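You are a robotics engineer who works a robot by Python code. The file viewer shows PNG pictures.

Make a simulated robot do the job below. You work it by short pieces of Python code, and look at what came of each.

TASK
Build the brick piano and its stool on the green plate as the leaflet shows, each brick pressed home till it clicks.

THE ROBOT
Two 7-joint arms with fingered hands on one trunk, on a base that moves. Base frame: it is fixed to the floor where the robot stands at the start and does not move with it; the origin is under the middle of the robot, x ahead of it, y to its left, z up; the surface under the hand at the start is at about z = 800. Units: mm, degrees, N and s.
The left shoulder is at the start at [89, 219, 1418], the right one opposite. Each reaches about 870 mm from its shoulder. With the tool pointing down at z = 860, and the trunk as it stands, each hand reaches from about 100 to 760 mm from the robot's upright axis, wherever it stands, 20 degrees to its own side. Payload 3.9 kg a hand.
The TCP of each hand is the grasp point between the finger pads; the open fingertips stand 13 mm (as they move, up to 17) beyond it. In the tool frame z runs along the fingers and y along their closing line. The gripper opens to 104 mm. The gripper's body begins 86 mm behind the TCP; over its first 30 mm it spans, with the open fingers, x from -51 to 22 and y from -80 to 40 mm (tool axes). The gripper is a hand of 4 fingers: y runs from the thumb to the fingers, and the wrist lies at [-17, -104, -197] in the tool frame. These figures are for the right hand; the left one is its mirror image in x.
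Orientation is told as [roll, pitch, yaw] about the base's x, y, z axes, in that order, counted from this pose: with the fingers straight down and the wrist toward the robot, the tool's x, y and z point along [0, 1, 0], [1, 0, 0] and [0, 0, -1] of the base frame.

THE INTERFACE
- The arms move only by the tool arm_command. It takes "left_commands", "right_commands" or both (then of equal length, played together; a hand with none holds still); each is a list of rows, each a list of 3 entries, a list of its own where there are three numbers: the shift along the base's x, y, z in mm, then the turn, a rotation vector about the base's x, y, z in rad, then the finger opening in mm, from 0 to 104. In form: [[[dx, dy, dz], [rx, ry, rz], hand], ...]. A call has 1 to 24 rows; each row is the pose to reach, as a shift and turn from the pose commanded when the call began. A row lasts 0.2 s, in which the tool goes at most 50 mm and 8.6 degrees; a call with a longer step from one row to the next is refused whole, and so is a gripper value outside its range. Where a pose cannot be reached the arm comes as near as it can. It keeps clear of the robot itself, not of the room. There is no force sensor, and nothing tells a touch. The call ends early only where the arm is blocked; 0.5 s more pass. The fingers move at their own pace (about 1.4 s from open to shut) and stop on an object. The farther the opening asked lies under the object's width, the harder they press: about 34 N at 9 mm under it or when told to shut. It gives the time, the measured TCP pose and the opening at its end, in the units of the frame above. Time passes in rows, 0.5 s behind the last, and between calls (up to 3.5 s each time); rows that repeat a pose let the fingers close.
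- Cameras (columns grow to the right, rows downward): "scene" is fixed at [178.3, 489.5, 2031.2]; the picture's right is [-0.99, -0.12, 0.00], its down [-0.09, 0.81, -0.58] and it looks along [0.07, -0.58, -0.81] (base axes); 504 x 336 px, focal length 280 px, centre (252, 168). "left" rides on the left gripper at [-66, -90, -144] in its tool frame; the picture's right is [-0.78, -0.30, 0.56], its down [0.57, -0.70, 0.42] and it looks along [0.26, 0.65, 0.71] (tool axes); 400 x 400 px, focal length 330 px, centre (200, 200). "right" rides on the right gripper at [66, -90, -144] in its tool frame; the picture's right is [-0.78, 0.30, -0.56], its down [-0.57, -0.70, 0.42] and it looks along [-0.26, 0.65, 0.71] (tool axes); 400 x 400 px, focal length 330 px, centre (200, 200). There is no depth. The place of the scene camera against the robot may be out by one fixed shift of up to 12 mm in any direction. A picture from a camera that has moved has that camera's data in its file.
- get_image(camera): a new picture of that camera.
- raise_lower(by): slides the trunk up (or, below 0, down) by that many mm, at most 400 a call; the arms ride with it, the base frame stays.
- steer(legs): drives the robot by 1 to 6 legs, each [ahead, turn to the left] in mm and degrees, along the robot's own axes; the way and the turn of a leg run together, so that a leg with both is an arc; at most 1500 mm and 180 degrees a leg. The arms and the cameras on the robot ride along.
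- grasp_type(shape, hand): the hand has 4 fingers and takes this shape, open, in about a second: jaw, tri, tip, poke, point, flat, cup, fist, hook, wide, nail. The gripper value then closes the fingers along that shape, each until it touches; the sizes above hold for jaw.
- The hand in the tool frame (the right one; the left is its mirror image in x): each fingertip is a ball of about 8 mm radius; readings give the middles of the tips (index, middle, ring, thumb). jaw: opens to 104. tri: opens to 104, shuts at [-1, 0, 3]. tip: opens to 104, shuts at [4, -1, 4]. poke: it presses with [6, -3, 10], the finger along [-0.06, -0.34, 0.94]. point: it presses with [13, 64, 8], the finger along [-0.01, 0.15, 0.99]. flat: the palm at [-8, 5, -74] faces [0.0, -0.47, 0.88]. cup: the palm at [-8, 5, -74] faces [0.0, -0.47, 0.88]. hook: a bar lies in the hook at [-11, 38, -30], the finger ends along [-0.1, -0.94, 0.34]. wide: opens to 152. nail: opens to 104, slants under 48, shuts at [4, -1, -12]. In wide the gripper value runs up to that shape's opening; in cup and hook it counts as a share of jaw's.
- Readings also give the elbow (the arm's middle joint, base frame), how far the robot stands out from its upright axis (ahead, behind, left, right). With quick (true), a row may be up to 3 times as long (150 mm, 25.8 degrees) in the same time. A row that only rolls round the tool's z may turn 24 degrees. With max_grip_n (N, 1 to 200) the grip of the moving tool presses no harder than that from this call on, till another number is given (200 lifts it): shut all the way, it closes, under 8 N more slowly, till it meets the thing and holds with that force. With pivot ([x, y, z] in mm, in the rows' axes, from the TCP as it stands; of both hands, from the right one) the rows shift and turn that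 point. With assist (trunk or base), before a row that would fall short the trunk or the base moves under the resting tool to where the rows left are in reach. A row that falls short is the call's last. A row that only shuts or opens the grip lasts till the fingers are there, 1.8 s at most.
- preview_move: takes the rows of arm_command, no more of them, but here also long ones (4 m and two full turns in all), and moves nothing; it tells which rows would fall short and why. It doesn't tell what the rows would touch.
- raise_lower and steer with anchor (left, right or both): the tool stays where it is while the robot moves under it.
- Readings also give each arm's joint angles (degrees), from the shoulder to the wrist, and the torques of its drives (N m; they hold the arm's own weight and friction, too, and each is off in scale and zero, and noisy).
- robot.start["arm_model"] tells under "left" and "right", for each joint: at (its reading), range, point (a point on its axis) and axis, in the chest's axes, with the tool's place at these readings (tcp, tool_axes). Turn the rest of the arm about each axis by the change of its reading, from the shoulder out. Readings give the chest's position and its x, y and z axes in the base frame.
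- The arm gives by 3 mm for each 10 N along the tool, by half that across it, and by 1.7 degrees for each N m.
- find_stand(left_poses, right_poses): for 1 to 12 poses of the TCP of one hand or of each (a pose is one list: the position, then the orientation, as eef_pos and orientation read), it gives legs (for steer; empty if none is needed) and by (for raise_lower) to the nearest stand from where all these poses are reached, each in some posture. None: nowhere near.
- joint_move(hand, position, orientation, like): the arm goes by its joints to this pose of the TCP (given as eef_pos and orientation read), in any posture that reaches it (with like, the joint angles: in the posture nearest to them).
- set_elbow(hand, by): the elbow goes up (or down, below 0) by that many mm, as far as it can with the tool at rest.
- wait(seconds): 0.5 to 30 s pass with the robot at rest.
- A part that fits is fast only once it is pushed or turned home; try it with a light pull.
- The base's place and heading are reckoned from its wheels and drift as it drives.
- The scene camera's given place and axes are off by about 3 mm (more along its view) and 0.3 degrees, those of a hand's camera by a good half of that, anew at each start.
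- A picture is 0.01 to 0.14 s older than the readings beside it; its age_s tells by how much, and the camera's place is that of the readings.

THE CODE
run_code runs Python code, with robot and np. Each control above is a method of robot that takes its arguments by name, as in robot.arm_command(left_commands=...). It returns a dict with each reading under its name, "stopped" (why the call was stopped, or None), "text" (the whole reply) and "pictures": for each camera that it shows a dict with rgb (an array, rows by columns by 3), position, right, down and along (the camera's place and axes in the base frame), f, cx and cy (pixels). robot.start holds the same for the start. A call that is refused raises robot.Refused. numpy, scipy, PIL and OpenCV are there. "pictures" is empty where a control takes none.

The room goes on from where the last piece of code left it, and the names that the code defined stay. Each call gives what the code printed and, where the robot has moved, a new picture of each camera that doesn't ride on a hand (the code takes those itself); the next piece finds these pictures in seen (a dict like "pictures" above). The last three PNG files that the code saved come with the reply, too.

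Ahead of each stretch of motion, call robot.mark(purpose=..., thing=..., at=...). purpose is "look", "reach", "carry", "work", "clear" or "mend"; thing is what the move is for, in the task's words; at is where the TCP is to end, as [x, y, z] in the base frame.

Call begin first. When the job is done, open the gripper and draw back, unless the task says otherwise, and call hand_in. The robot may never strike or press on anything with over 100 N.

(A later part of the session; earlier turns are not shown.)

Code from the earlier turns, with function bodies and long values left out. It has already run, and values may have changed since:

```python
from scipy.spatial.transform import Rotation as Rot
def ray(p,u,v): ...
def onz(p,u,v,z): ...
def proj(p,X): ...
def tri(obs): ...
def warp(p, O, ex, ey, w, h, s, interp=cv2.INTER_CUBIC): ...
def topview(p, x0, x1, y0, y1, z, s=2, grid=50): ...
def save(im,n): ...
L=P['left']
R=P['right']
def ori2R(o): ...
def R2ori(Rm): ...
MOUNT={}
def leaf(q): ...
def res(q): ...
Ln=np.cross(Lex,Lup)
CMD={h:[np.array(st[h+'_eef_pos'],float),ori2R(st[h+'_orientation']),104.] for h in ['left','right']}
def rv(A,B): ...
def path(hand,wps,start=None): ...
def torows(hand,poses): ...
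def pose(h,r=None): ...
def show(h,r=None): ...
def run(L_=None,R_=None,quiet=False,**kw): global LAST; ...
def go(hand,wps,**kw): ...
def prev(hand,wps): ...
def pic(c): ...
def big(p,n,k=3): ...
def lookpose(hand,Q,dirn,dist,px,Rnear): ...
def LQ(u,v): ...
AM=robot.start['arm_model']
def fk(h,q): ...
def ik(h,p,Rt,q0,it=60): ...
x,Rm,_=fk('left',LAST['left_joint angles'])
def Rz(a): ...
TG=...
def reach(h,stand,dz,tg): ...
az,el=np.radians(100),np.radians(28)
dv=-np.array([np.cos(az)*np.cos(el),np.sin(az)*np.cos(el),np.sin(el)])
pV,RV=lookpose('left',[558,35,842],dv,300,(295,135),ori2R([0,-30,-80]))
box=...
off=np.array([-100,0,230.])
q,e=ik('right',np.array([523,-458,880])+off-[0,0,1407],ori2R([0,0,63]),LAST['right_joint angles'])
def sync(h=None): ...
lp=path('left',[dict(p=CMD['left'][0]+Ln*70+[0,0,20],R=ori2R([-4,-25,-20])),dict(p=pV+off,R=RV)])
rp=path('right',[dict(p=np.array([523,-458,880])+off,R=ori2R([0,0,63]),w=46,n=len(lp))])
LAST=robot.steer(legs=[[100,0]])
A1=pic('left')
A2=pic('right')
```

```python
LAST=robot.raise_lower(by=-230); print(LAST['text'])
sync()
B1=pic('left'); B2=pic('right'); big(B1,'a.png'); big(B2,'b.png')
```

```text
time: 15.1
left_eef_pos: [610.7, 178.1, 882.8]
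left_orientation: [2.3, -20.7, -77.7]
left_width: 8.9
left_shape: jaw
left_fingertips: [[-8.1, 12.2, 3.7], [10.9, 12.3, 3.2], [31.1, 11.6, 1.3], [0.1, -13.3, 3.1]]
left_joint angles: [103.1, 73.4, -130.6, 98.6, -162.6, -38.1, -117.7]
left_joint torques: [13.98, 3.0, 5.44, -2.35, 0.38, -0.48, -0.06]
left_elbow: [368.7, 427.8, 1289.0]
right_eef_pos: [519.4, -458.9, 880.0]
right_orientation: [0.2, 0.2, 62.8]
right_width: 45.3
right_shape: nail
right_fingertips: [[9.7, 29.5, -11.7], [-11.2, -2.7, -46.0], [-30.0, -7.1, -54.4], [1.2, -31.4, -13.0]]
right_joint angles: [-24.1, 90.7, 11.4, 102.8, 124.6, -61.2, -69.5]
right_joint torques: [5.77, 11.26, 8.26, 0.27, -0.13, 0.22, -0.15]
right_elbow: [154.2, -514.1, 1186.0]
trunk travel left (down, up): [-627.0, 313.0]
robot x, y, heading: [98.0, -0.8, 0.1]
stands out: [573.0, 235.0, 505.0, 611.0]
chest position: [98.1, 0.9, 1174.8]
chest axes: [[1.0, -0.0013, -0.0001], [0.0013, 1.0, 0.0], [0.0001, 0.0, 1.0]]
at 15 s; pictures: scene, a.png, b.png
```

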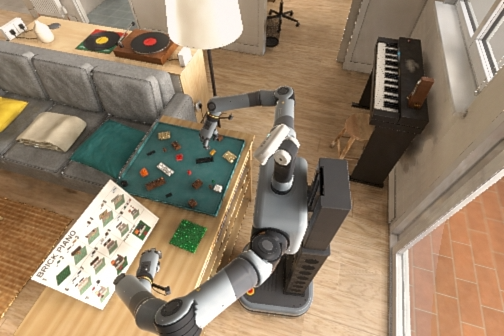

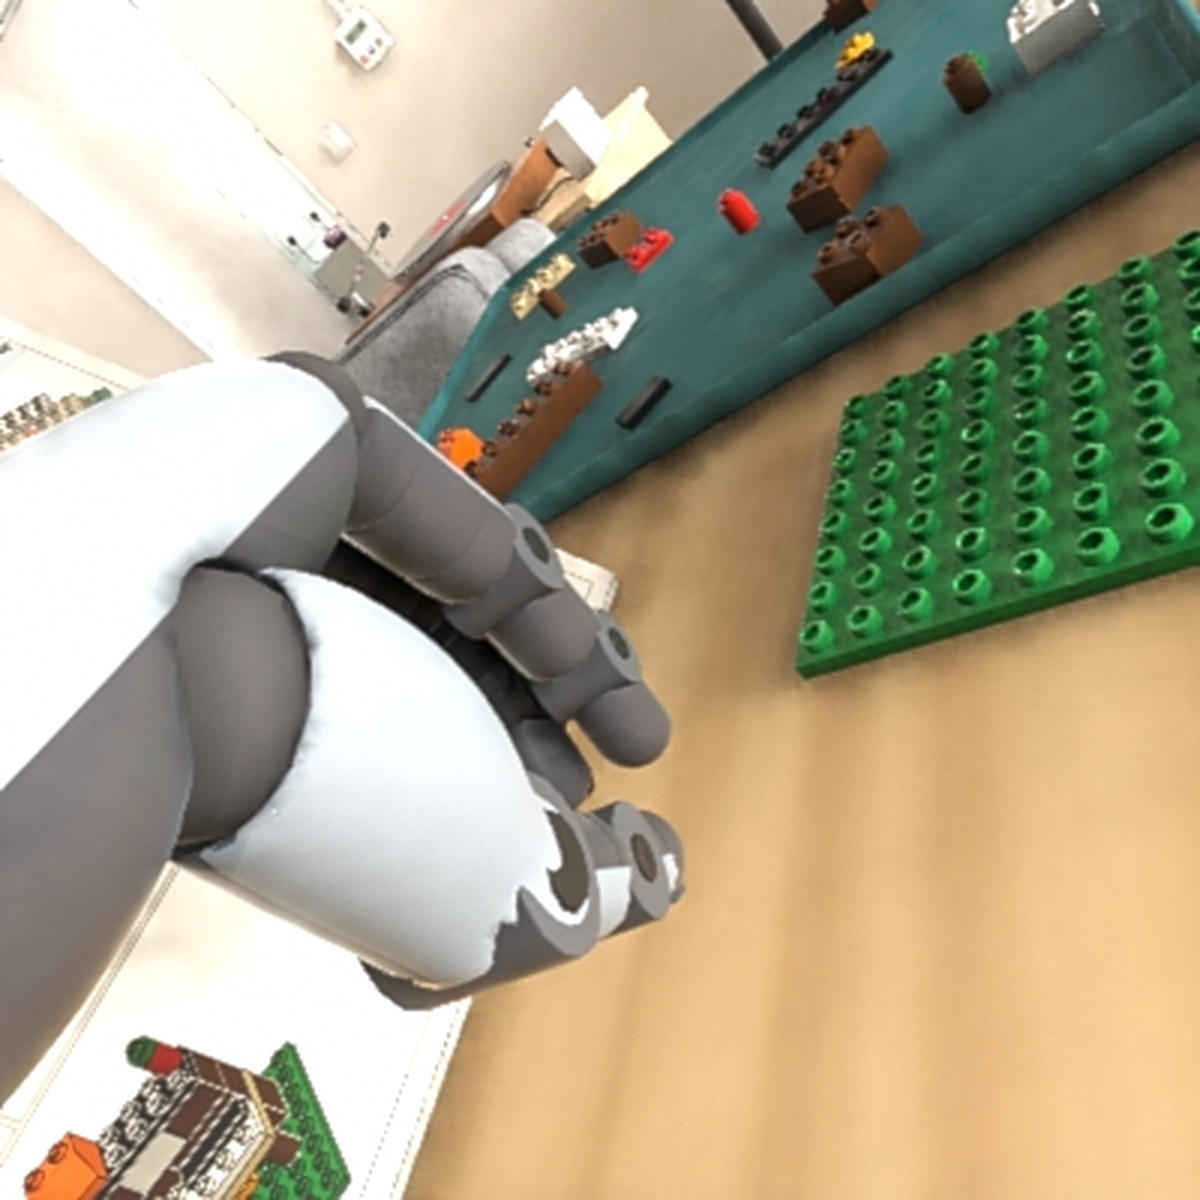

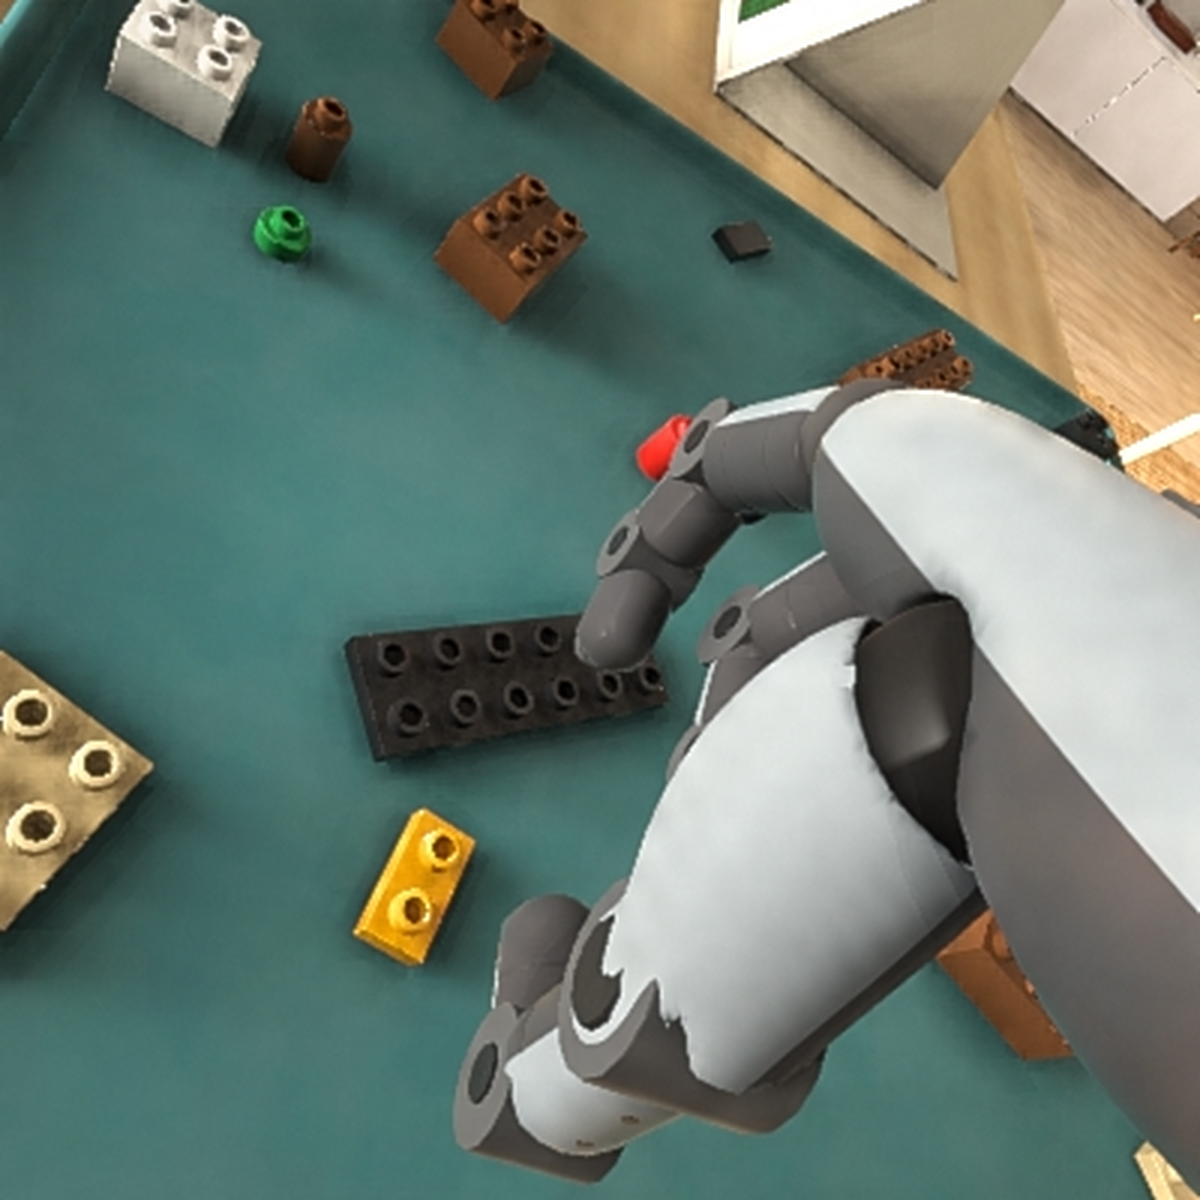

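```python
src=r'''
import numpy as np, cv2
from scipy.spatial.transform import Rotation as Rot
from scipy.ndimage import map_coordinates, gaussian_filter
DIM=dict(gap=0.1,rs=4.7,ri=3.1,hs=4.4,hb=19.2,hp=6.4)
def Tm(R=None,t=None):
    T=np.eye(4)
    if R is not None: T[:3,:3]=R
    if t is not None: T[:3,3]=t
    return T
def Tyaw(x,y,z,a): return Tm(Rot.from_euler('z',a,degrees=True).as_matrix(),[x,y,z])
def app(T,P): return np.asarray(P,float)@T[:3,:3].T+T[:3,3]
def desc(T): return np.r_[T[:3,3],Rot.from_matrix(T[:3,:3]).as_euler('xyz',degrees=True)].round(2)
class Part:
    def __init__(s,nx,ny,h,kind='box',studs=True): s.nx,s.ny,s.hk,s.kind,s.st=nx,ny,h,kind,studs
    @property
    def h(s): return DIM[s.hk] if isinstance(s.hk,str) else s.hk
    def studs(s):
        if not s.st: return np.zeros((0,2))
        c=np.array([[16*(i-(s.nx-1)/2),16*(j-(s.ny-1)/2)] for i in range(s.nx) for j in range(s.ny)])
        if s.kind=='slope': c=c[c[:,0]>0]
        return c
    def planes(s):
        a,b=8*s.nx-DIM['gap'],8*s.ny-DIM['gap']
        pl=[([1,0,0],a),([-1,0,0],a),([0,1,0],b),([0,-1,0],b),([0,0,1],s.h),([0,0,-1],0)]
        if s.kind=='slope':
            lip=DIM.get('lip',3.2); n=np.array([-(s.h-lip),0,a]); n=n/np.linalg.norm(n); pl.append((n,n[2]*s.h))
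        return np.array([p[0] for p in pl],float),np.array([p[1] for p in pl],float)
    def cyls(s):
        c=[(x,y,DIM['rs'],s.h,s.h+DIM['hs']) for x,y in s.studs()]
        if s.kind=='round': c.append((0,0,8*s.nx-DIM['gap'],0,s.h))
        return c
    def hit(s,P,C,eps=0.15):
        D=C-P; hit=np.zeros(len(P),bool)
        if s.kind!='round':
            N,d=s.planes(); num=(d-eps)-P@N.T; den=D@N.T; den=np.where(np.abs(den)<1e-9,1e-9,den); t=num/den
            t0=np.where(den<0,t,-1e9).max(1); t1=np.where(den>0,t,1e9).min(1); hit|=(t1>np.maximum(t0,0))&(t0<1)
        for x,y,r,z0,z1 in s.cyls():
            q=P[:,:2]-[x,y]; a=(D[:,:2]**2).sum(1); b=(q*D[:,:2]).sum(1); c=(q**2).sum(1)-(r-eps)**2
            disc=b*b-a*c; sq=np.sqrt(np.maximum(disc,0)); ta=(z0+eps-P[:,2])/D[:,2]; tb=(z1-eps-P[:,2])/D[:,2]
            t0=np.maximum((-b-sq)/a,np.minimum(ta,tb)); t1=np.minimum((-b+sq)/a,np.maximum(ta,tb))
            hit|=(disc>0)&(t1>np.maximum(t0,0))
        return hit
    def edges(s,C,step=1.0):
        P=[];T=[];K=[]
        def seg(a,b,k):
            a=np.array(a,float);b=np.array(b,float);l=np.linalg.norm(b-a);n=max(1,int((l-1.5)/step))
            t=(0.75+(np.arange(n)+.5)/n*(l-1.5))/l; P.append(a+t[:,None]*(b-a));T.append(np.tile((b-a)/l,(n,1)));K.extend([k]*n)
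        def circ(x,y,r,z,k):
            n=int(2*np.pi*r/step); t=np.arange(n)*2*np.pi/n
            P.append(np.c_[x+r*np.cos(t),y+r*np.sin(t),np.full(n,z)]);T.append(np.c_[-np.sin(t),np.cos(t),np.zeros(n)]);K.extend([k]*n)
        def sil(x,y,r,z0,z1,k):
            a=np.arctan2(C[1]-y,C[0]-x); b=np.arccos(min(1,r/np.hypot(C[0]-x,C[1]-y)))
            for t in (a+b,a-b): seg([x+r*np.cos(t),y+r*np.sin(t),z0],[x+r*np.cos(t),y+r*np.sin(t),z1],k)
        a,b,h=8*s.nx-DIM['gap'],8*s.ny-DIM['gap'],s.h
        if s.kind=='round':
            circ(0,0,a,0,0);circ(0,0,a,h,1);sil(0,0,a,0,h,2)
        else:
            pr=[(-a,0),(a,0),(a,h),(-a,h)] if s.kind=='box' else [(-a,0),(a,0),(a,h),(0,h),(-a,DIM.get('lip',3.2))]
            for i,(x,z) in enumerate(pr):
                x2,z2=pr[(i+1)%len(pr)]
                seg([x,-b,z],[x,b,z],0 if z==0 else 1)
                for y in(-b,b): seg([x,y,z],[x2,y,z2],0 if z==z2==0 else (2 if x==x2 else 1))
        for x,y in s.studs():
            circ(x,y,DIM['rs'],h+DIM['hs'],3);circ(x,y,DIM['ri'],h+DIM['hs'],4);circ(x,y,DIM['rs'],h,5);sil(x,y,DIM['rs'],h,h+DIM['hs'],6)
        P=np.vstack(P);T=np.vstack(T);K=np.array(K); v=~s.hit(P,C,0.04)
        return P[v],T[v],K[v]
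def camT(p):
    if 'T' in p: return p['T']
    M=np.stack([p['right'],p['down'],p['along']],1); U,_,V=np.linalg.svd(M)
    return Tm(U@V,p['position'])
def pj(p,X):
    c=app(np.linalg.inv(camT(p)),X); return np.stack([p['cx']+p['f']*c[...,0]/c[...,2],p['cy']+p['f']*c[...,1]/c[...,2]],-1)
def prep(p):
    if 'g' not in p:
        im=(p['rgb'].astype(np.float32)/255)**0.8*255
        p['g']=[gaussian_filter(im[...,c],0.6) for c in range(3)]
    return p['g']
def vis(p,part,T,occ=(),step=1.0,kinds=None):
    Cw=camT(p)[:3,3]; C=app(np.linalg.inv(T),Cw); P,Tg,K=part.edges(C,step); W=app(T,P); v=np.ones(len(P),bool)
    for o,To in occ:
        Ti=np.linalg.inv(To); v&=~o.hit(app(Ti,W),app(Ti,Cw),0.3)
    uv=pj(p,W); H,Wd=p['rgb'].shape[:2]; v&=(uv[:,0]>3)&(uv[:,1]>3)&(uv[:,0]<Wd-3)&(uv[:,1]<H-3)
    if 'mask' in p:
        ij=np.clip(uv.astype(int),0,[Wd-1,H-1]); v&=~p['mask'][ij[:,1],ij[:,0]]
    for a,b,r in p.get('caps',[]):
        # capsule occluders in world
        D=Cw-W; D/=np.linalg.norm(D,axis=1)[:,None]
        for t in np.linspace(0,1,max(2,int(np.linalg.norm(b-a)/3))):
            q=a+(b-a)*t-W; s_=np.maximum((q*D).sum(1),0); v&=np.linalg.norm(q-s_[:,None]*D,axis=1)>r
    if kinds is not None: v&=np.isin(K,kinds)
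    return P[v],Tg[v],K[v]
def search(p,uv,n,rng):
    g=prep(p); s=np.arange(-rng-0.5,rng+0.51,0.25); q=uv[:,None,:]+s[None,:,None]*n[:,None,:]-0.5
    tg=np.c_[-n[:,1],n[:,0]][:,None,:]
    pr=sum(np.stack([map_coordinates(c,[(q+k*tg)[...,1],(q+k*tg)[...,0]],order=1,mode='nearest') for c in g],-1) for k in(-.6,0,.6))/3
    d=np.linalg.norm(pr[:,4:]-pr[:,:-4],axis=-1); s=s[2:-2]
    pk=np.zeros_like(d,bool); pk[:,1:-1]=(d[:,1:-1]>=d[:,:-2])&(d[:,1:-1]>d[:,2:])
    sc=np.where(pk,np.sqrt(d)*np.exp(-0.5*(s/(0.8*rng))**2),0); i=np.clip(sc.argmax(1),1,len(s)-2); r=np.arange(len(uv))
    a,b,c=d[r,i-1],d[r,i],d[r,i+1]; o=s[i]+0.25*np.clip(0.5*(a-c)/np.minimum(a-2*b+c,-1e-6),-.5,.5)
    return o,np.where(sc.max(1)>0,b,0)
KW=np.array([0.8,1,1,0.7,0.8,0.4,0.5])
def meas(p,part,T,occ,rng,step=1.0,kinds=None):
    P,Tg,K=vis(p,part,T,occ,step,kinds)
    if len(P)==0: return P,np.zeros((0,2)),np.zeros((0,2)),np.zeros(0),np.zeros(0),K
    uv=pj(p,app(T,P)); t=pj(p,app(T,P+0.1*Tg))-uv; t/=np.linalg.norm(t,axis=1)[:,None]+1e-9; n=np.c_[-t[:,1],t[:,0]]
    o,g=search(p,uv,n,rng); w=np.clip((g-2.5)/12,0,1)*KW[K]
    return P,uv+o[:,None]*n,n,w,o,K
def inc(T,x):
    return Tm(Rot.from_rotvec(np.radians(x[3:])).as_matrix()@T[:3,:3],T[:3,3]+x[:3])
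def fit(ps,part,T,sig=(5,5,1e-3,1e-3,1e-3,5),occ=(),rngs=(4,3,2,1.5,1.2,1.2),step=1.0,kinds=None,verbose=True,group=None):
    """group: list of (part,T_rel) moving together"""
    sig=np.array(sig,float); T0=T.copy(); x=np.zeros(6); group=group or [(part,np.eye(4))]
    for rng in rngs:
        T=inc(T0,x); M=[]
        for p in ps:
            for i,(pt,Tr) in enumerate(group):
                oc=list(occ)+[(a,T@b) for j,(a,b) in enumerate(group) if j!=i]
                m=meas(p,pt,T@Tr,oc,rng,step,kinds)
                if len(m[0]): M.append((p,app(Tr,m[0]))+m[1:])
        f=lambda x:np.concatenate([((pj(p,app(inc(T0,x),P))-q)*n).sum(1) for p,P,q,n,w,o,K in M])
        w0=np.concatenate([m[4] for m in M])
        for it in range(4):
            r=f(x); J=np.stack([(f(x+np.eye(6)[k]*0.01)-r)/0.01 for k in range(6)],1)
            w=w0/(1+(r/(0.3*rng))**2)*0.5
            H=J.T@(J*w[:,None])+np.diag(1/sig**2); x=x-np.linalg.solve(H,J.T@(w*r)+x/sig**2)
    r=f(x); T=inc(T0,x)
    if verbose: print('fit',desc(T),'sd',np.sqrt(np.diag(np.linalg.inv(H))).round(2),'n',len(r),'inl %.2f'%((w0*(np.abs(r)<0.5)).sum()/w0.sum()))
    return T
def score(p,part,T,occ=(),step=1.5):
    P,q,n,w,o,K=meas(p,part,T,occ,1.5,step); return (w*np.exp(-0.5*(o/0.6)**2)).sum()/max(1,len(P))
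def coarse(p,part,T,rad=8,da=(0,),occ=()):
    g=prep(p); gx=np.stack([cv2.Sobel(gaussian_filter(c,0.5),cv2.CV_32F,1,0)/8 for c in g],-1); gy=np.stack([cv2.Sobel(gaussian_filter(c,0.5),cv2.CV_32F,0,1)/8 for c in g],-1)
    best=(-1,T); d=np.array([[a,b,0] for a in np.arange(-rad,rad+.1,0.7) for b in np.arange(-rad,rad+.1,0.7)]); H,Wd=gx.shape[:2]
    for a in da:
        Ta=inc(T,np.array([0,0,0,0,0,a])); P,Tg,K=vis(p,part,Ta,occ,1.5); W=app(Ta,P)
        t=pj(p,app(Ta,P+0.1*Tg))-pj(p,W); t/=np.linalg.norm(t,axis=1)[:,None]+1e-9
        ij=np.clip(pj(p,W[None]+d[:,None]).astype(int),0,[Wd-1,H-1])
        s=(np.sqrt(np.linalg.norm(-gx[ij[...,1],ij[...,0]]*t[:,1:2]+gy[ij[...,1],ij[...,0]]*t[:,0:1],axis=-1))*np.where(K<3,1,0.5)).mean(1)
        i=s.argmax()
        if s[i]>best[0]: best=(s[i],inc(Ta,np.r_[d[i],0,0,0]))
    return best[1]
def overlay(p,items,c=None,half=60,size=720,gamma=1.0,occ=(),dots=True):
    if c is None: c=pj(p,app(items[0][1],[0,0,items[0][0].h/2]))
    k=size/(2*half); x0,y0=c[0]-half,c[1]-half
    M=np.array([[k,0,(0.5-x0)*k-0.5],[0,k,(0.5-y0)*k-0.5]])
    im=cv2.warpAffine(p['rgb'],M,(size,size),flags=cv2.INTER_CUBIC)
    im=(255*(im/255.)**gamma).astype(np.uint8); cols=[(255,0,255),(0,255,255),(255,255,0),(0,120,255)]
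    if dots:
      for i,(part,T) in enumerate(items):
        P,Tg,K=vis(p,part,T,list(occ)+[it for j,it in enumerate(items) if j!=i],1.0)
        for u,v in (pj(p,app(T,P))-[x0,y0])*k-0.5: cv2.circle(im,(int(u*16),int(v*16)),18,cols[min(i,3)],-1,cv2.LINE_AA,4)
    return im
'''
open('vis.py','w').write(src); exec(src)
PLATE=Part(8,8,'hp')
Tp=Tyaw(543,33,800,-13.7)
out=[]
for p in (L,B1,A2):
    T=coarse(p,PLATE,Tp,7,(-1,0,1)); T=fit([p],PLATE,T,sig=(5,5,5,.01,.01,5))
    out.append(overlay(p,[(PLATE,T)],half=80,size=700))
save(np.hstack(out[:2]),'a.png')
YEL=Part(2,1,'hp'); B23=Part(3,2,'hb'); B22=Part(2,2,'hb'); P26=Part(6,2,'hp')
out=[]
for pt,T in((YEL,Tyaw(521,-458,803,63)),(B22,Tyaw(446,-232,803,-8))):
    T=coarse(B2,pt,T,10,(-8,-4,0,4,8)); T=fit([B2],pt,T)
    out.append(overlay(B2,[(pt,T)],half=35,size=700))
save(np.hstack(out),'b.png')
for p in (A1,B1,A2,B2):
    t,Rm=p['tcp']; print(desc(np.linalg.inv(Tm(Rm,t))@camT(p)))
```

```text
fit [541.27  32.15 799.79  -0.    -0.   -14.29] sd [0.14 0.08 0.51 0.01 0.01 0.08] n 4376 inl 0.61
fit [536.96  29.84 803.1   -0.     0.   -14.46] sd [0.07 0.29 0.2  0.01 0.01 0.07] n 4178 inl 0.60
fit [535.35  33.03 795.02  -0.     0.   -14.68] sd [0.19 0.9  0.75 0.01 0.01 0.12] n 4902 inl 0.65
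fit [ 520.28 -459.08  803.      0.      0.     62.63] sd [0.13 0.13 0.   0.   0.   0.76] n 279 inl 0.73
fit [ 445.17 -223.94  803.      0.      0.    -11.26] sd [0.12 0.22 0.   0.   0.   0.58] n 404 inl 0.81
[ -64.87  -90.58 -144.05   30.85  -33.89 -159.19]
[ -66.17  -89.52 -144.67   30.75  -33.87 -159.  ]
[  66.19  -90.65 -143.38   30.6    33.89  159.04]
[  65.74  -90.36 -142.26   30.89   34.08  159.23]
at 15 s; pictures: a.png, b.png
```

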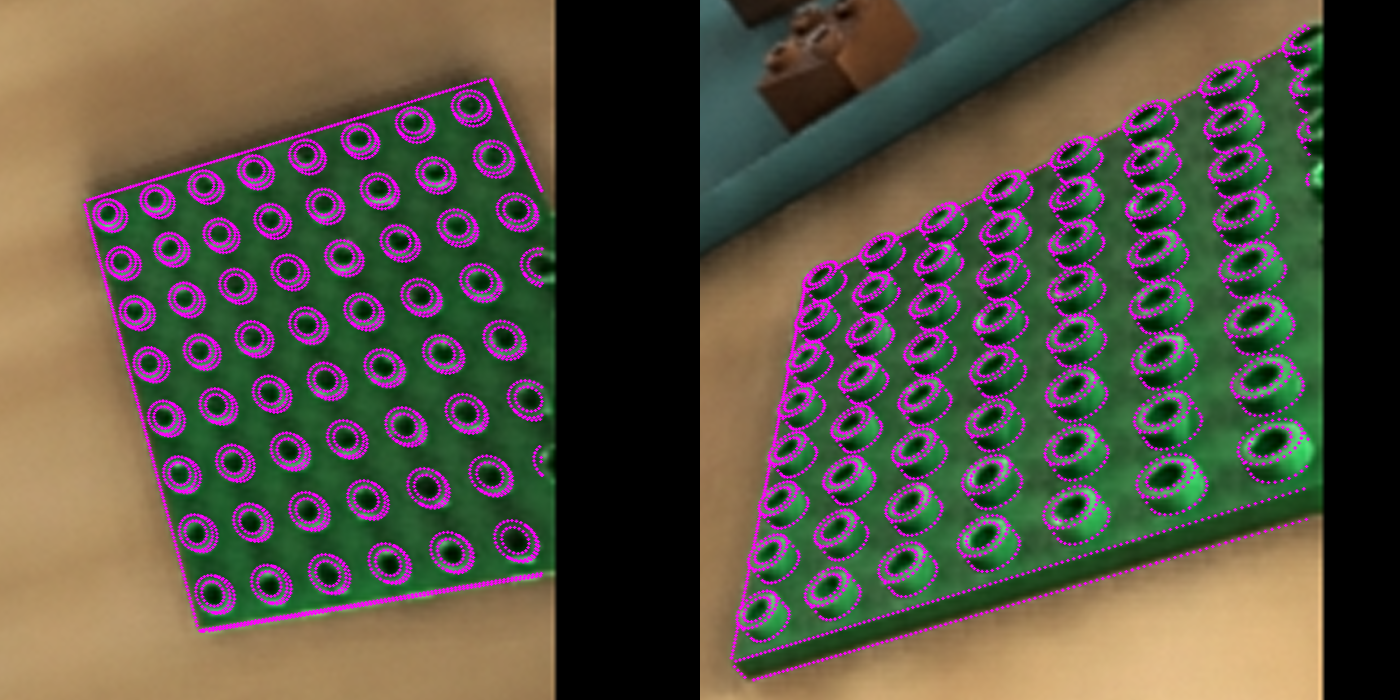

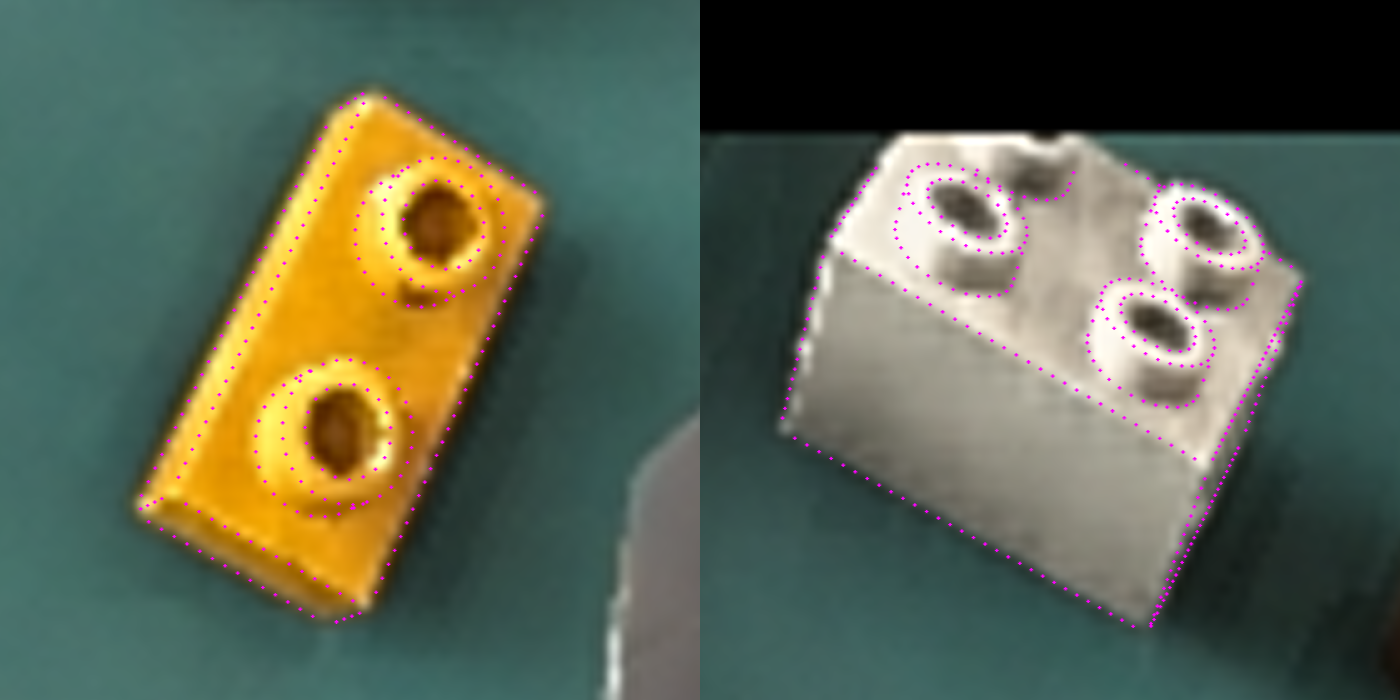

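```python
TAN=Part(4,3,'hp'); R11=Part(1,1,'hb','round'); G11=Part(1,1,'hp','round')
items=[]
for p,pt,T,sg in ((B2,YEL,Tyaw(520.3,-459,803,62.6),None),(B2,B22,Tyaw(445.2,-224,803,-11.3),None),(B1,PLATE,Tyaw(537,29.8,803.1,-14.46),None),(B2,B23,Tyaw(560,-240,803,50),1),(B2,P26,Tyaw(553,-398,803,17),1),(R,TAN,Tyaw(423,-438,803,-32),1)):
    if sg: T=coarse(p,pt,T,8,(-6,-3,0,3,6))
    T=fit([p],pt,T,sig=(5,5,5,.3,.3,5)); items.append([p,pt,T])
keys=['gap','rs','ri','hs','hb','hp']
for rep in range(3):
    # linear solve of dims with the poses
    rows=[];rhs=[];W=[]
    for i,(p,pt,T) in enumerate(items):
        P_,q,n,w,o,K=meas(p,pt,T,(),1.3)
        base=pj(p,app(T,P_)); r=((base-q)*n).sum(1); J=np.zeros((len(r),6+6*len(items)))
        for k in range(6): J[:,6+6*i+k]=((pj(p,app(inc(T,np.eye(6)[k]*.01),P_))-base)*n).sum(1)/.01
        st_=pt.studs(); near=st_[np.argmin(((P_[:,None,:2]-st_[None])**2).sum(-1),1)]; rad=np.c_[P_[:,:2]-near,np.zeros(len(P_))]; rad/=np.linalg.norm(rad,axis=1)[:,None]+1e-9
        a,b=8*pt.nx-DIM['gap'],8*pt.ny-DIM['gap']; ez=np.array([0,0,1.])
        dP={'gap':-np.c_[np.sign(P_[:,0])*(abs(abs(P_[:,0])-a)<1e-6),np.sign(P_[:,1])*(abs(abs(P_[:,1])-b)<1e-6),np.zeros(len(P_))]*(K<3)[:,None],
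            'rs':rad*np.isin(K,[3,5,6])[:,None],'ri':rad*(K==4)[:,None],'hs':ez*np.isin(K,[3,4])[:,None],
            'hb':ez*((K!=0)*(pt.hk=='hb'))[:,None],'hp':ez*((K!=0)*(pt.hk=='hp'))[:,None]}
        for k,key in enumerate(keys): J[:,k]=((pj(p,app(T,P_+.01*dP[key]))-base)*n).sum(1)/.01
        rows.append(J);rhs.append(r);W.append(w/(1+(r/.4)**2))
    J=np.vstack(rows);r=np.concatenate(rhs);w=np.concatenate(W)
    pr=np.r_[np.ones(6)*.1,np.tile([.04,.04,.04,5,5,.04],len(items))]
    x=-np.linalg.solve(J.T@(J*w[:,None])+np.diag(pr),J.T@(w*r))
    for k,key in enumerate(keys): DIM[key]+=x[k]
    for i,it in enumerate(items): it[2]=inc(it[2],x[6+6*i:12+6*i])
    print({k:round(v,2) for k,v in DIM.items()})
for it in items: print(desc(it[2]))
save(np.vstack([np.hstack([overlay(p,[(pt,T)],half=hf,size=500,gamma=.7) for (p,pt,T),hf in zip(items[a:a+3],hs_)]) for a,hs_ in((0,(35,35,60)),(3,(35,60,50)))]),'a.png')
```

```text
fit [ 5.2114e+02 -4.5866e+02  8.0110e+02  2.0000e-02 -2.0000e-02  6.2730e+01] sd [0.75 0.39 1.65 0.3  0.3  0.73] n 279 inl 0.73
fit [ 4.4518e+02 -2.2375e+02  8.0288e+02  5.0000e-02  3.0000e-02 -1.1270e+01] sd [0.23 1.72 1.24 0.29 0.28 0.61] n 404 inl 0.81
fit [ 5.3699e+02  2.9470e+01  8.0293e+02 -1.9000e-01  1.0000e-02 -1.4500e+01] sd [0.07 0.37 0.25 0.09 0.1  0.08] n 4185 inl 0.59
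fit [ 5.5701e+02 -2.3785e+02  8.0048e+02  0.0000e+00  7.0000e-02  5.4840e+01] sd [0.79 1.53 1.18 0.28 0.28 0.42] n 664 inl 0.75
fit [ 5.5344e+02 -3.9976e+02  7.9995e+02 -6.0000e-02 -9.0000e-02  1.6230e+01] sd [0.45 0.37 0.75 0.28 0.26 0.19] n 1183 inl 0.75
fit [ 4.2086e+02 -4.3716e+02  8.0543e+02  2.0000e-02 -9.0000e-02 -3.3660e+01] sd [0.31 0.24 1.18 0.29 0.29 0.24] n 1076 inl 0.69
{'gap': np.float64(0.17), 'rs': np.float64(4.68), 'ri': np.float64(2.65), 'hs': np.float64(4.28), 'hb': np.float64(18.86), 'hp': np.float64(6.01)}
{'gap': np.float64(0.19), 'rs': np.float64(4.68), 'ri': np.float64(2.51), 'hs': np.float64(4.21), 'hb': np.float64(18.74), 'hp': np.float64(5.94)}
{'gap': np.float64(0.19), 'rs': np.float64(4.68), 'ri': np.float64(2.45), 'hs': np.float64(4.17), 'hb': np.float64(18.7), 'hp': np.float64(5.92)}
[ 5.2018e+02 -4.5906e+02  8.0345e+02 -0.0000e+00 -1.3000e-01  6.2720e+01]
[ 4.4490e+02 -2.2607e+02  8.0509e+02  3.5000e-01  2.4000e-01 -1.1110e+01]
[ 5.3696e+02  2.9860e+01  8.0383e+02 -3.2000e-01  6.0000e-02 -1.4480e+01]
[ 5.5572e+02 -2.4033e+02  8.0276e+02 -1.0000e-01  3.6000e-01  5.4920e+01]
[ 5.5278e+02 -4.0041e+02  8.0173e+02 -4.8000e-01 -1.7000e-01  1.6180e+01]
[ 4.2094e+02 -4.3721e+02  8.0591e+02  1.9000e-01 -6.3000e-01 -3.3730e+01]
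at 15 s; pictures: a.png
```

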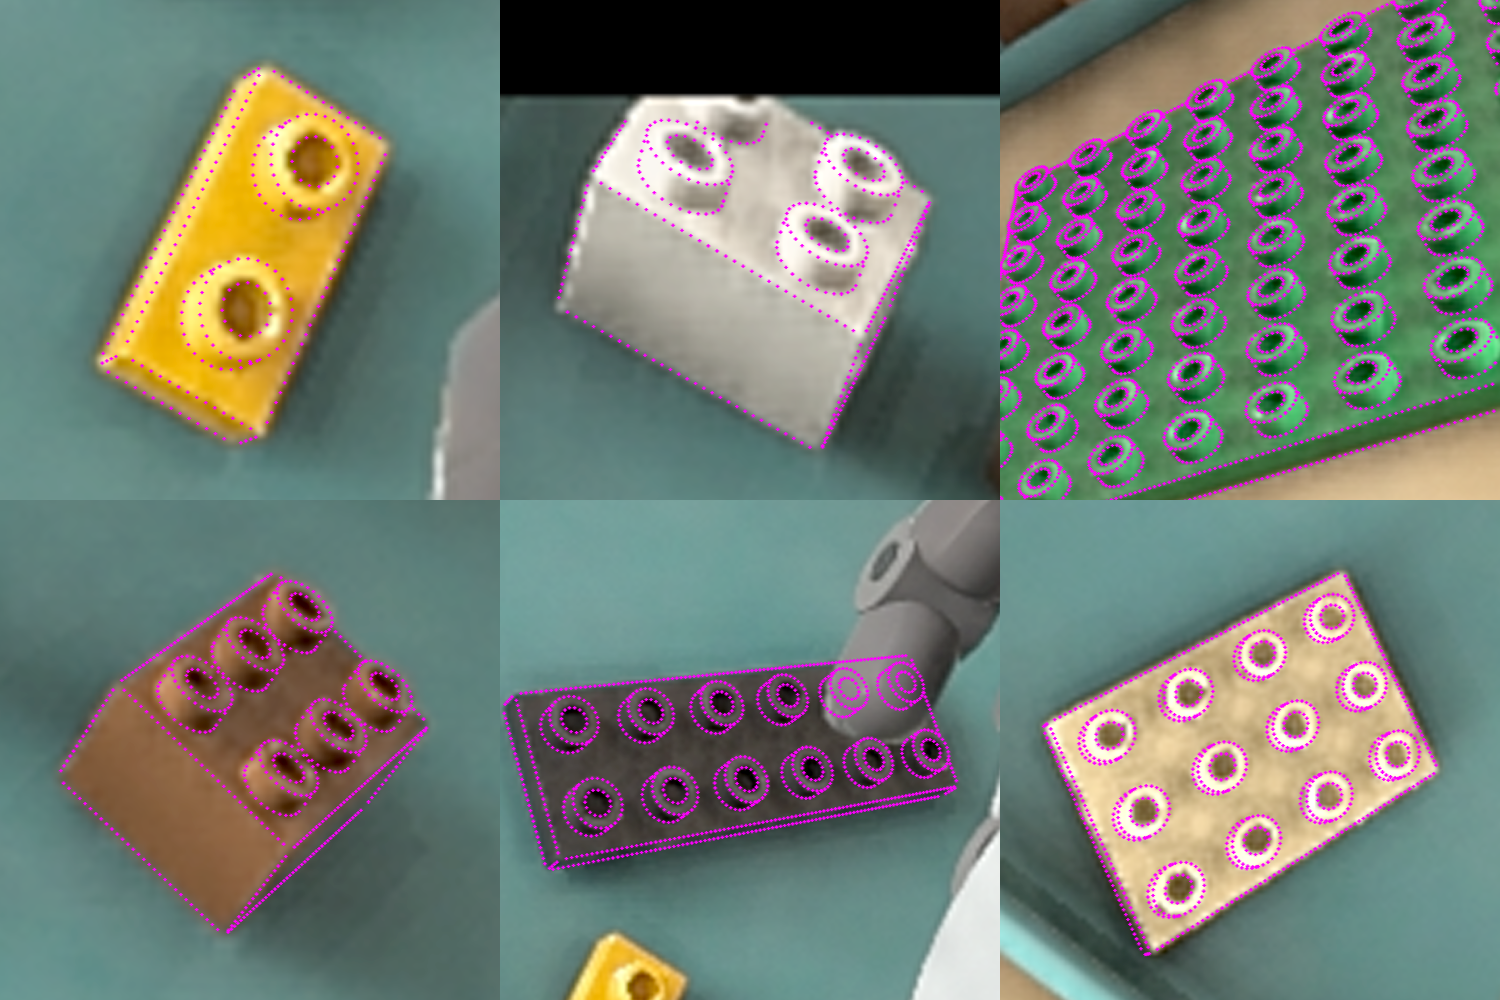

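```python
np.set_printoptions(suppress=True,linewidth=160)
DIM.update(gap=0.2,rs=4.7,ri=2.55,hs=4.1,hb=19.2,hp=6.4)
MT=Tm(Rot.from_euler('xyz',[30.8,33.95,159.1],degrees=True).as_matrix(),[66,-90,-144])
def tcpT(p): return camT(p)@np.linalg.inv(MT)
def drawtips(p,im,c,half,size):
    k=size/(2*half)
    for t in p['tips'][[0,3]]:
        X=app(tcpT(p),t); u=(pj(p,X)-(np.array(c)-half))*k; d=np.linalg.norm(X-p['position'])
        cv2.circle(im,(int(u[0]),int(u[1])),int(8*p['f']/d*k),(255,0,255),1)
    return im
a=drawtips(B2,overlay(B2,[],c=(205,205),half=35,size=600,dots=False,gamma=.8),(205,205),35,600)
b=drawtips(B2,overlay(B2,[],c=(185,320),half=35,size=600,dots=False,gamma=.8),(185,320),35,600)
c=overlay(B1,[],c=(210,265),half=45,size=600,dots=False,gamma=.8)
save(np.hstack([a,b,c]),'a.png')
print(desc(MT), desc(tcpT(B2)))
for i in range(3):
    p=robot.get_image(camera='right')['pictures']['right']; print(p['position'],p['along'],np.abs(p['rgb'].astype(int)-B2['rgb']).mean())
```

```text
[  66.    -90.   -144.     30.8    33.95  159.1 ] [ 519.88 -459.33  878.55 -179.92   -0.1   152.72]
[ 420.3 -509.  1022.8] [ 0.532   0.4552 -0.714 ] 4.24458125
[ 420.3 -509.  1022.8] [ 0.532   0.4552 -0.714 ] 2.98539375
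[ 420.3 -509.  1022.8] [ 0.532   0.4552 -0.714 ] 3.2182625
at 15 s; pictures: a.png
```

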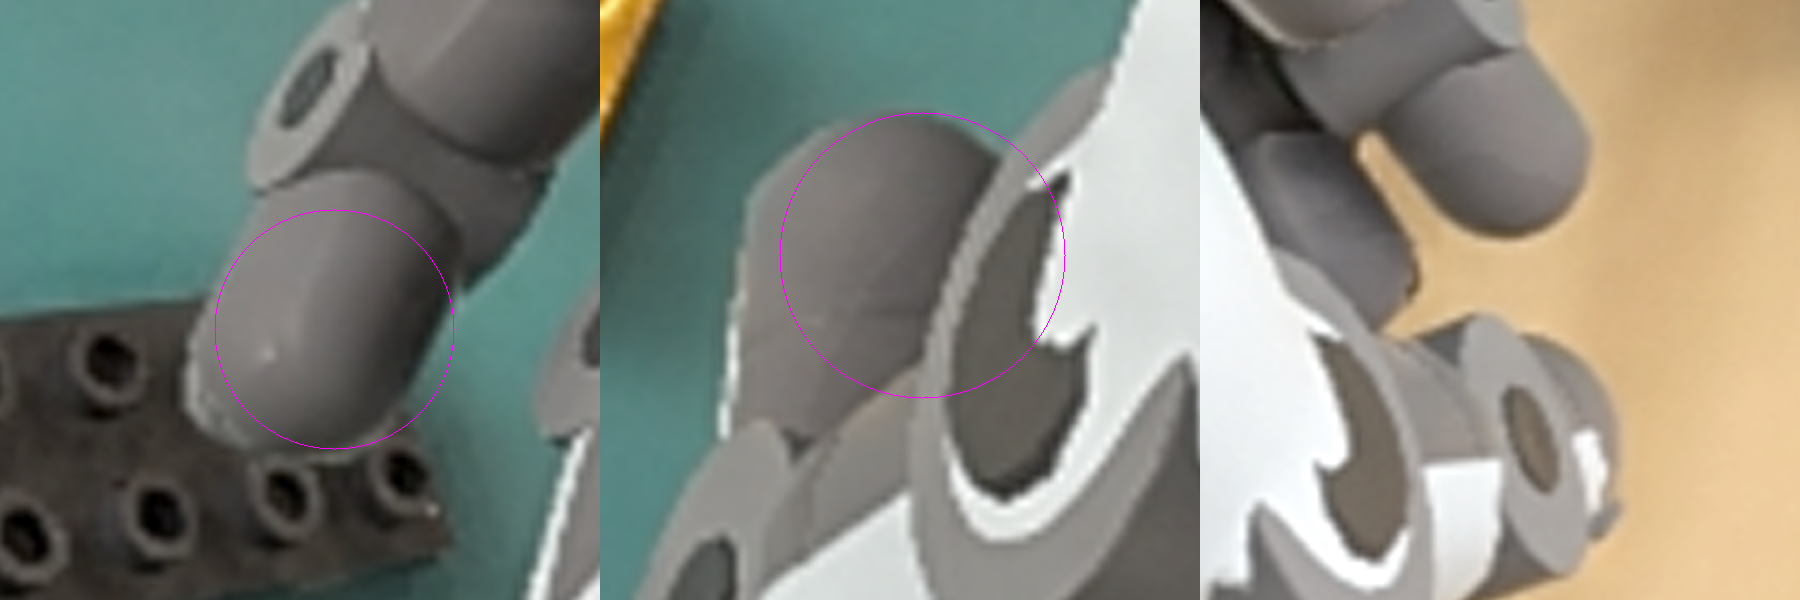

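```python
Ty=Tyaw(520.3,-459,803,62.7)
def grasp_pose(c,axis,width,z,skew=None,tilt=0):
    s=np.degrees(np.arctan2(np.interp(width,[0,16,32,96],[6,7,8,11.5]),width+16)) if skew is None else skew
    Rm=ori2R([0,0,axis-s])
    Rm=Rot.from_rotvec(np.radians(tilt)*np.array([np.cos(np.radians(axis)),np.sin(np.radians(axis)),0])).as_matrix()@Rm
    mid=np.array([np.interp(width,[0,32,96],[4,4.6,5.7]),-0.7,3.3])
    return np.array([c[0],c[1],z])-Rm@mid,Rm   # z: height of the ball centres
pg,Rg=grasp_pose(Ty[:2,3],62.7,32,803+8+2.5)
robot.mark(purpose='reach',thing='yellow 1x2 plate',at=[float(x) for x in pg])
LAST=robot.grasp_type(shape='tip',hand='right'); print(LAST['right_fingertips'],LAST['right_width'])
CMD['right'][2]=98
go('right',[dict(p=pg+[0,0,22],R=Rg,w=40,wnow=True,n=5),dict(p=pg,v=9)])
print(LAST['right_fingertips'])
C2=pic('right'); print(desc(tcpT(C2)))
T=coarse(C2,YEL,Ty,4); T=fit([C2],YEL,T,sig=(5,5,5,.1,.1,5))
save(drawtips(C2,overlay(C2,[(YEL,T)],c=(190,270),half=90,size=900),(190,270),90,900),'a.png')
```

```text
[[11.8, 58.1, 2.2], [-11.2, -2.7, -46.0], [-30.0, -7.1, -54.4], [-0.6, -58.9, 1.8]] 98.0
right t 18.2 pos [ 524.2 -458.2  821.3] ori [0.0, -0.2, 53.3] w 40.0 | err [-0.2  3.   4.5] [ 0.2 -0.1  0.1] stop None
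[[9.4, 27.3, 3.1], [-11.0, -3.3, -44.2], [-30.0, -7.1, -54.4], [0.2, -29.3, 3.7]]
[ 523.39 -459.37  820.08  179.76   -0.08  143.31]
fit [ 520.11 -458.49  803.17    0.     -0.     62.74] sd [0.75 0.27 1.14 0.1  0.1  0.63] n 272 inl 0.69
at 18 s; pictures: scene, a.png
```

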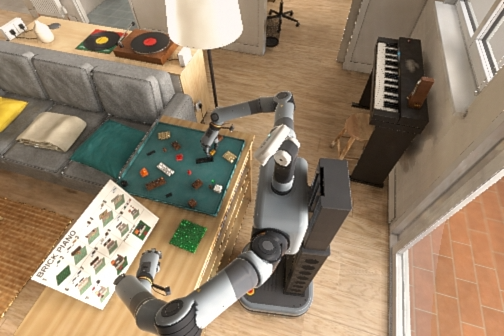

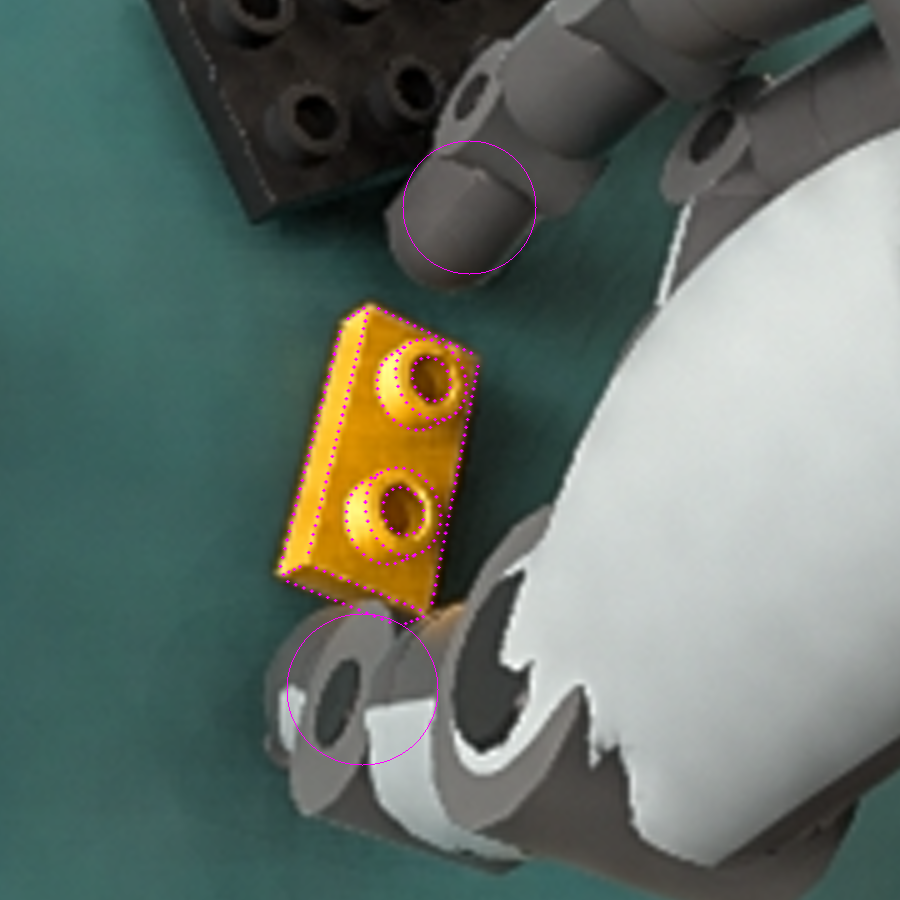

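```python
r=robot.get_image(camera='right'); print(r.keys())
C3=pic('right'); print(desc(tcpT(C3)), CMD['right'][0])
T=fit([C3],YEL,T,sig=(5,5,5,.1,.1,5))
print(LAST['text'])
print(robot.preview_move(right_commands=[[[0,0,0],[0,0,0],40]]))
Lp=pic('left'); c=pj(Lp,[520,-459,810]); save(overlay(Lp,[],c=c,half=25,size=800,dots=False),'a.png')
```

```text
dict_keys(['stopped', 'text', 'taken', 'pictures'])
[ 523.39 -459.37  820.08  179.76   -0.08  143.31] [ 524.40412337 -461.19229819  816.8       ]
fit [ 520.04 -458.5   803.26    0.01   -0.     62.79] sd [0.75 0.27 1.14 0.1  0.1  0.63] n 272 inl 0.68
time: 18.2
left_eef_pos: [610.3, 180.2, 881.4]
left_orientation: [2.3, -20.8, -77.8]
left_width: 8.9
left_shape: jaw
left_fingertips: [[-8.1, 12.2, 3.7], [10.9, 12.3, 3.2], [31.1, 11.6, 1.3], [0.1, -13.3, 3.1]]
left_joint angles: [103.1, 73.4, -130.6, 98.6, -162.7, -38.1, -117.6]
left_joint torques: [13.5, 3.1, 5.61, -2.43, 0.4, -0.52, -0.01]
left_elbow: [368.5, 427.9, 1286.1]
right_eef_pos: [524.2, -458.2, 821.3]
right_orientation: [0.0, -0.2, 53.3]
right_width: 40.0
right_shape: tip
right_fingertips: [[9.4, 27.3, 3.1], [-11.0, -3.3, -44.2], [-30.0, -7.1, -54.4], [0.2, -29.3, 3.7]]
right_joint angles: [-19.8, 86.5, 0.5, 102.4, 118.2, -50.6, -63.7]
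right_joint torques: [2.83, 10.58, 5.07, -0.02, -0.51, 0.11, -0.25]
right_elbow: [153.9, -510.7, 1155.7]
right joints allow a turn about the tool's z of: [30.0, -140.0]
trunk travel left (down, up): [-627.0, 313.0]
robot x, y, heading: [98.0, -0.8, 0.1]
stands out: [572.0, 235.0, 506.0, 607.0]
chest position: [98.2, 2.2, 1175.0]
chest axes: [[1.0, -0.0013, 0.0006], [0.0013, 1.0, -0.0009], [-0.0006, 0.0009, 1.0]]
{'stopped': None, 'text': 'every row is in reach\nright fingertips at the last pose, as now bent (base frame): [[534.0, -434.0, 813.0], [532.0, -470.0, 862.0], [545.0, -485.0, 871.0], [507.0, -484.0, 814.0]]', 'every row is in reach': '', 'right fingertips at the last pose, as now bent (base frame)': [[534.0, -434.0, 813.0], [532.0, -470.0, 862.0], [545.0, -485.0, 871.0], [507.0, -484.0, 814.0]], 'pictures': {}}
at 18 s; pictures: scene, a.png
```

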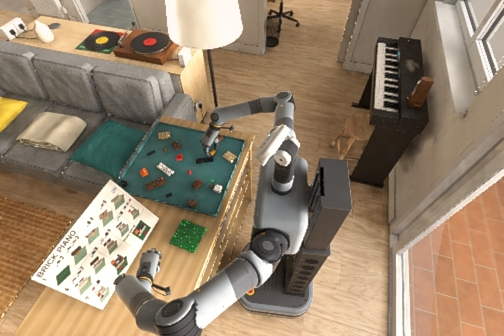

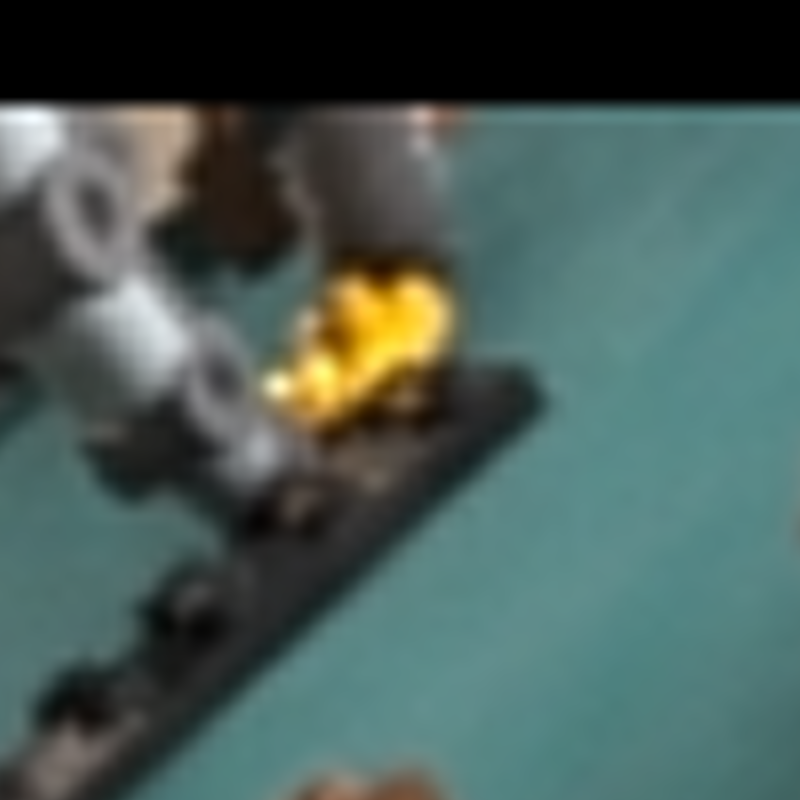

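```python
robot.mark(purpose='reach',thing='yellow 1x2 plate',at=[524,-460,820])
p=CMD['right'][0]+[0,1,2.5]
go('right',[dict(p=p),dict(w=0)],max_grip_n=12)
print(LAST['right_fingertips'],LAST['right_joint torques'])
C4=pic('right'); print(desc(tcpT(C4)))
T4=fit([C4],YEL,T,sig=(5,5,5,3,3,5))
save(drawtips(C4,overlay(C4,[(YEL,T4)],c=(190,270),half=75,size=900),(190,270),75,900),'a.png')
```

```text
right t 19.0 pos [ 523.2 -457.8  820.9] ori [0.1, -0.1, 53.3] w 28.1 | err [-1.2  2.4  1.6] [0.1 0.  0.1] stop None
[[9.1, 19.6, 3.7], [-11.0, -3.3, -44.2], [-30.0, -7.1, -54.4], [1.0, -22.6, 3.0]] [2.59, 10.81, 5.37, -0.14, -0.55, 0.04, -0.23]
[ 523.05 -458.08  820.62  179.81   -0.15  143.36]
fit [ 520.87 -456.43  802.77    1.34   -0.29   62.98] sd [1.14 0.5  1.61 1.42 1.47 0.85] n 273 inl 0.83
at 19 s; pictures: scene, a.png
```

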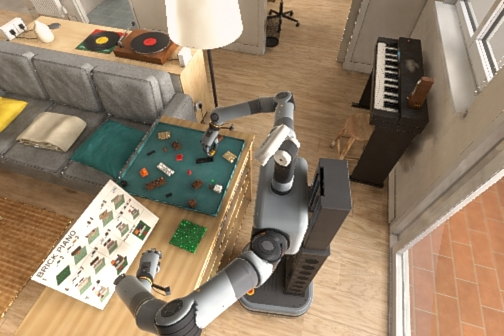

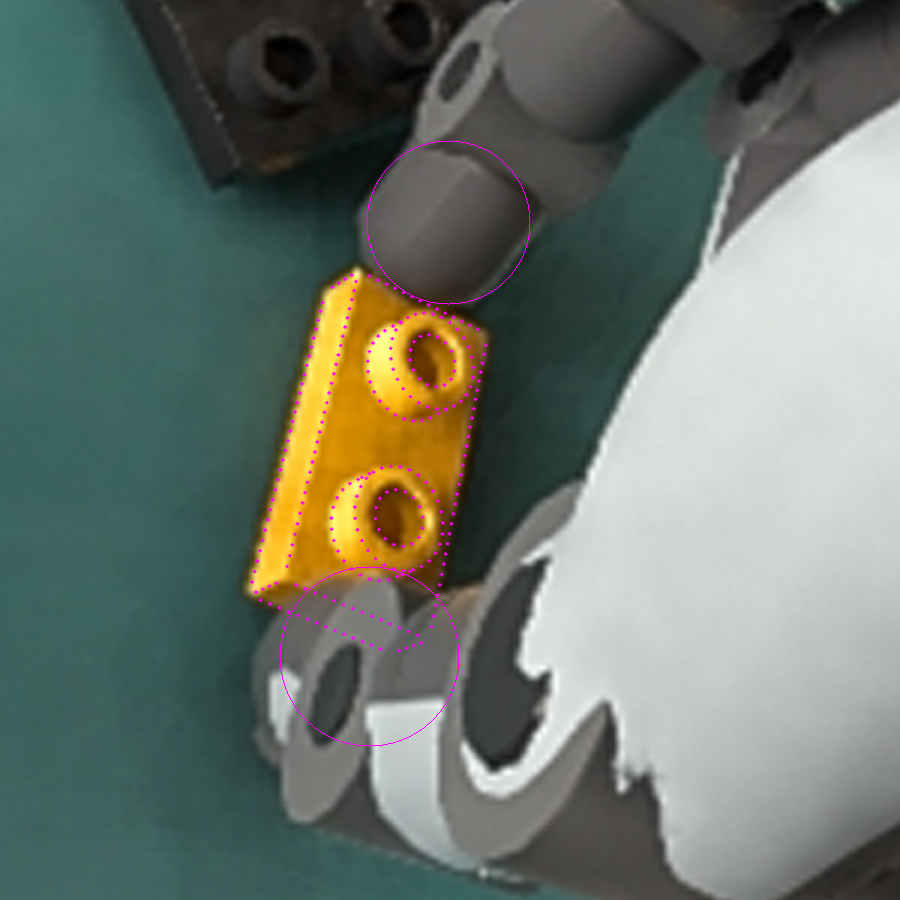

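```python
robot.mark(purpose='carry',thing='yellow 1x2 plate',at=[575,22,850])
p=CMD['right'][0]+[0,0,32]
go('right',[dict(p=p,v=8)])
print(LAST['right_fingertips'],LAST['right_joint torques'],LAST['chest position'],LAST['chest axes'])
C5=pic('right'); print(desc(tcpT(C5)))
Th=np.linalg.inv(tcpT(C4))@T4; print(desc(Th))
T5=tcpT(C5)@Th
save(drawtips(C5,overlay(C5,[(YEL,T5)],c=(190,270),half=75,size=900),(190,270),75,900),'a.png')
```

```text
right t 20.3 pos [ 523.3 -460.7  850.7] ori [0.1, -0.1, 53.3] w 0.0 | err [-1.1 -0.5 -0.6] [0.1 0.  0.1] stop None
[[7.1, 3.1, 4.0], [-11.0, -3.3, -44.2], [-30.0, -7.1, -54.4], [0.2, -10.5, 4.2]] [5.06, 11.73, 8.55, 0.19, -0.05, 0.13, -0.19] [98.5, 0.8, 1174.3] [[1.0, -0.0014, -0.0001], [0.0014, 1.0, 0.0001], [0.0001, -0.0001, 1.0]]
[ 523.43 -459.    850.28  179.81   -0.11  143.38]
[   2.68   -0.03   17.86 -178.77    0.09   80.37]
at 20 s; pictures: scene, a.png
```

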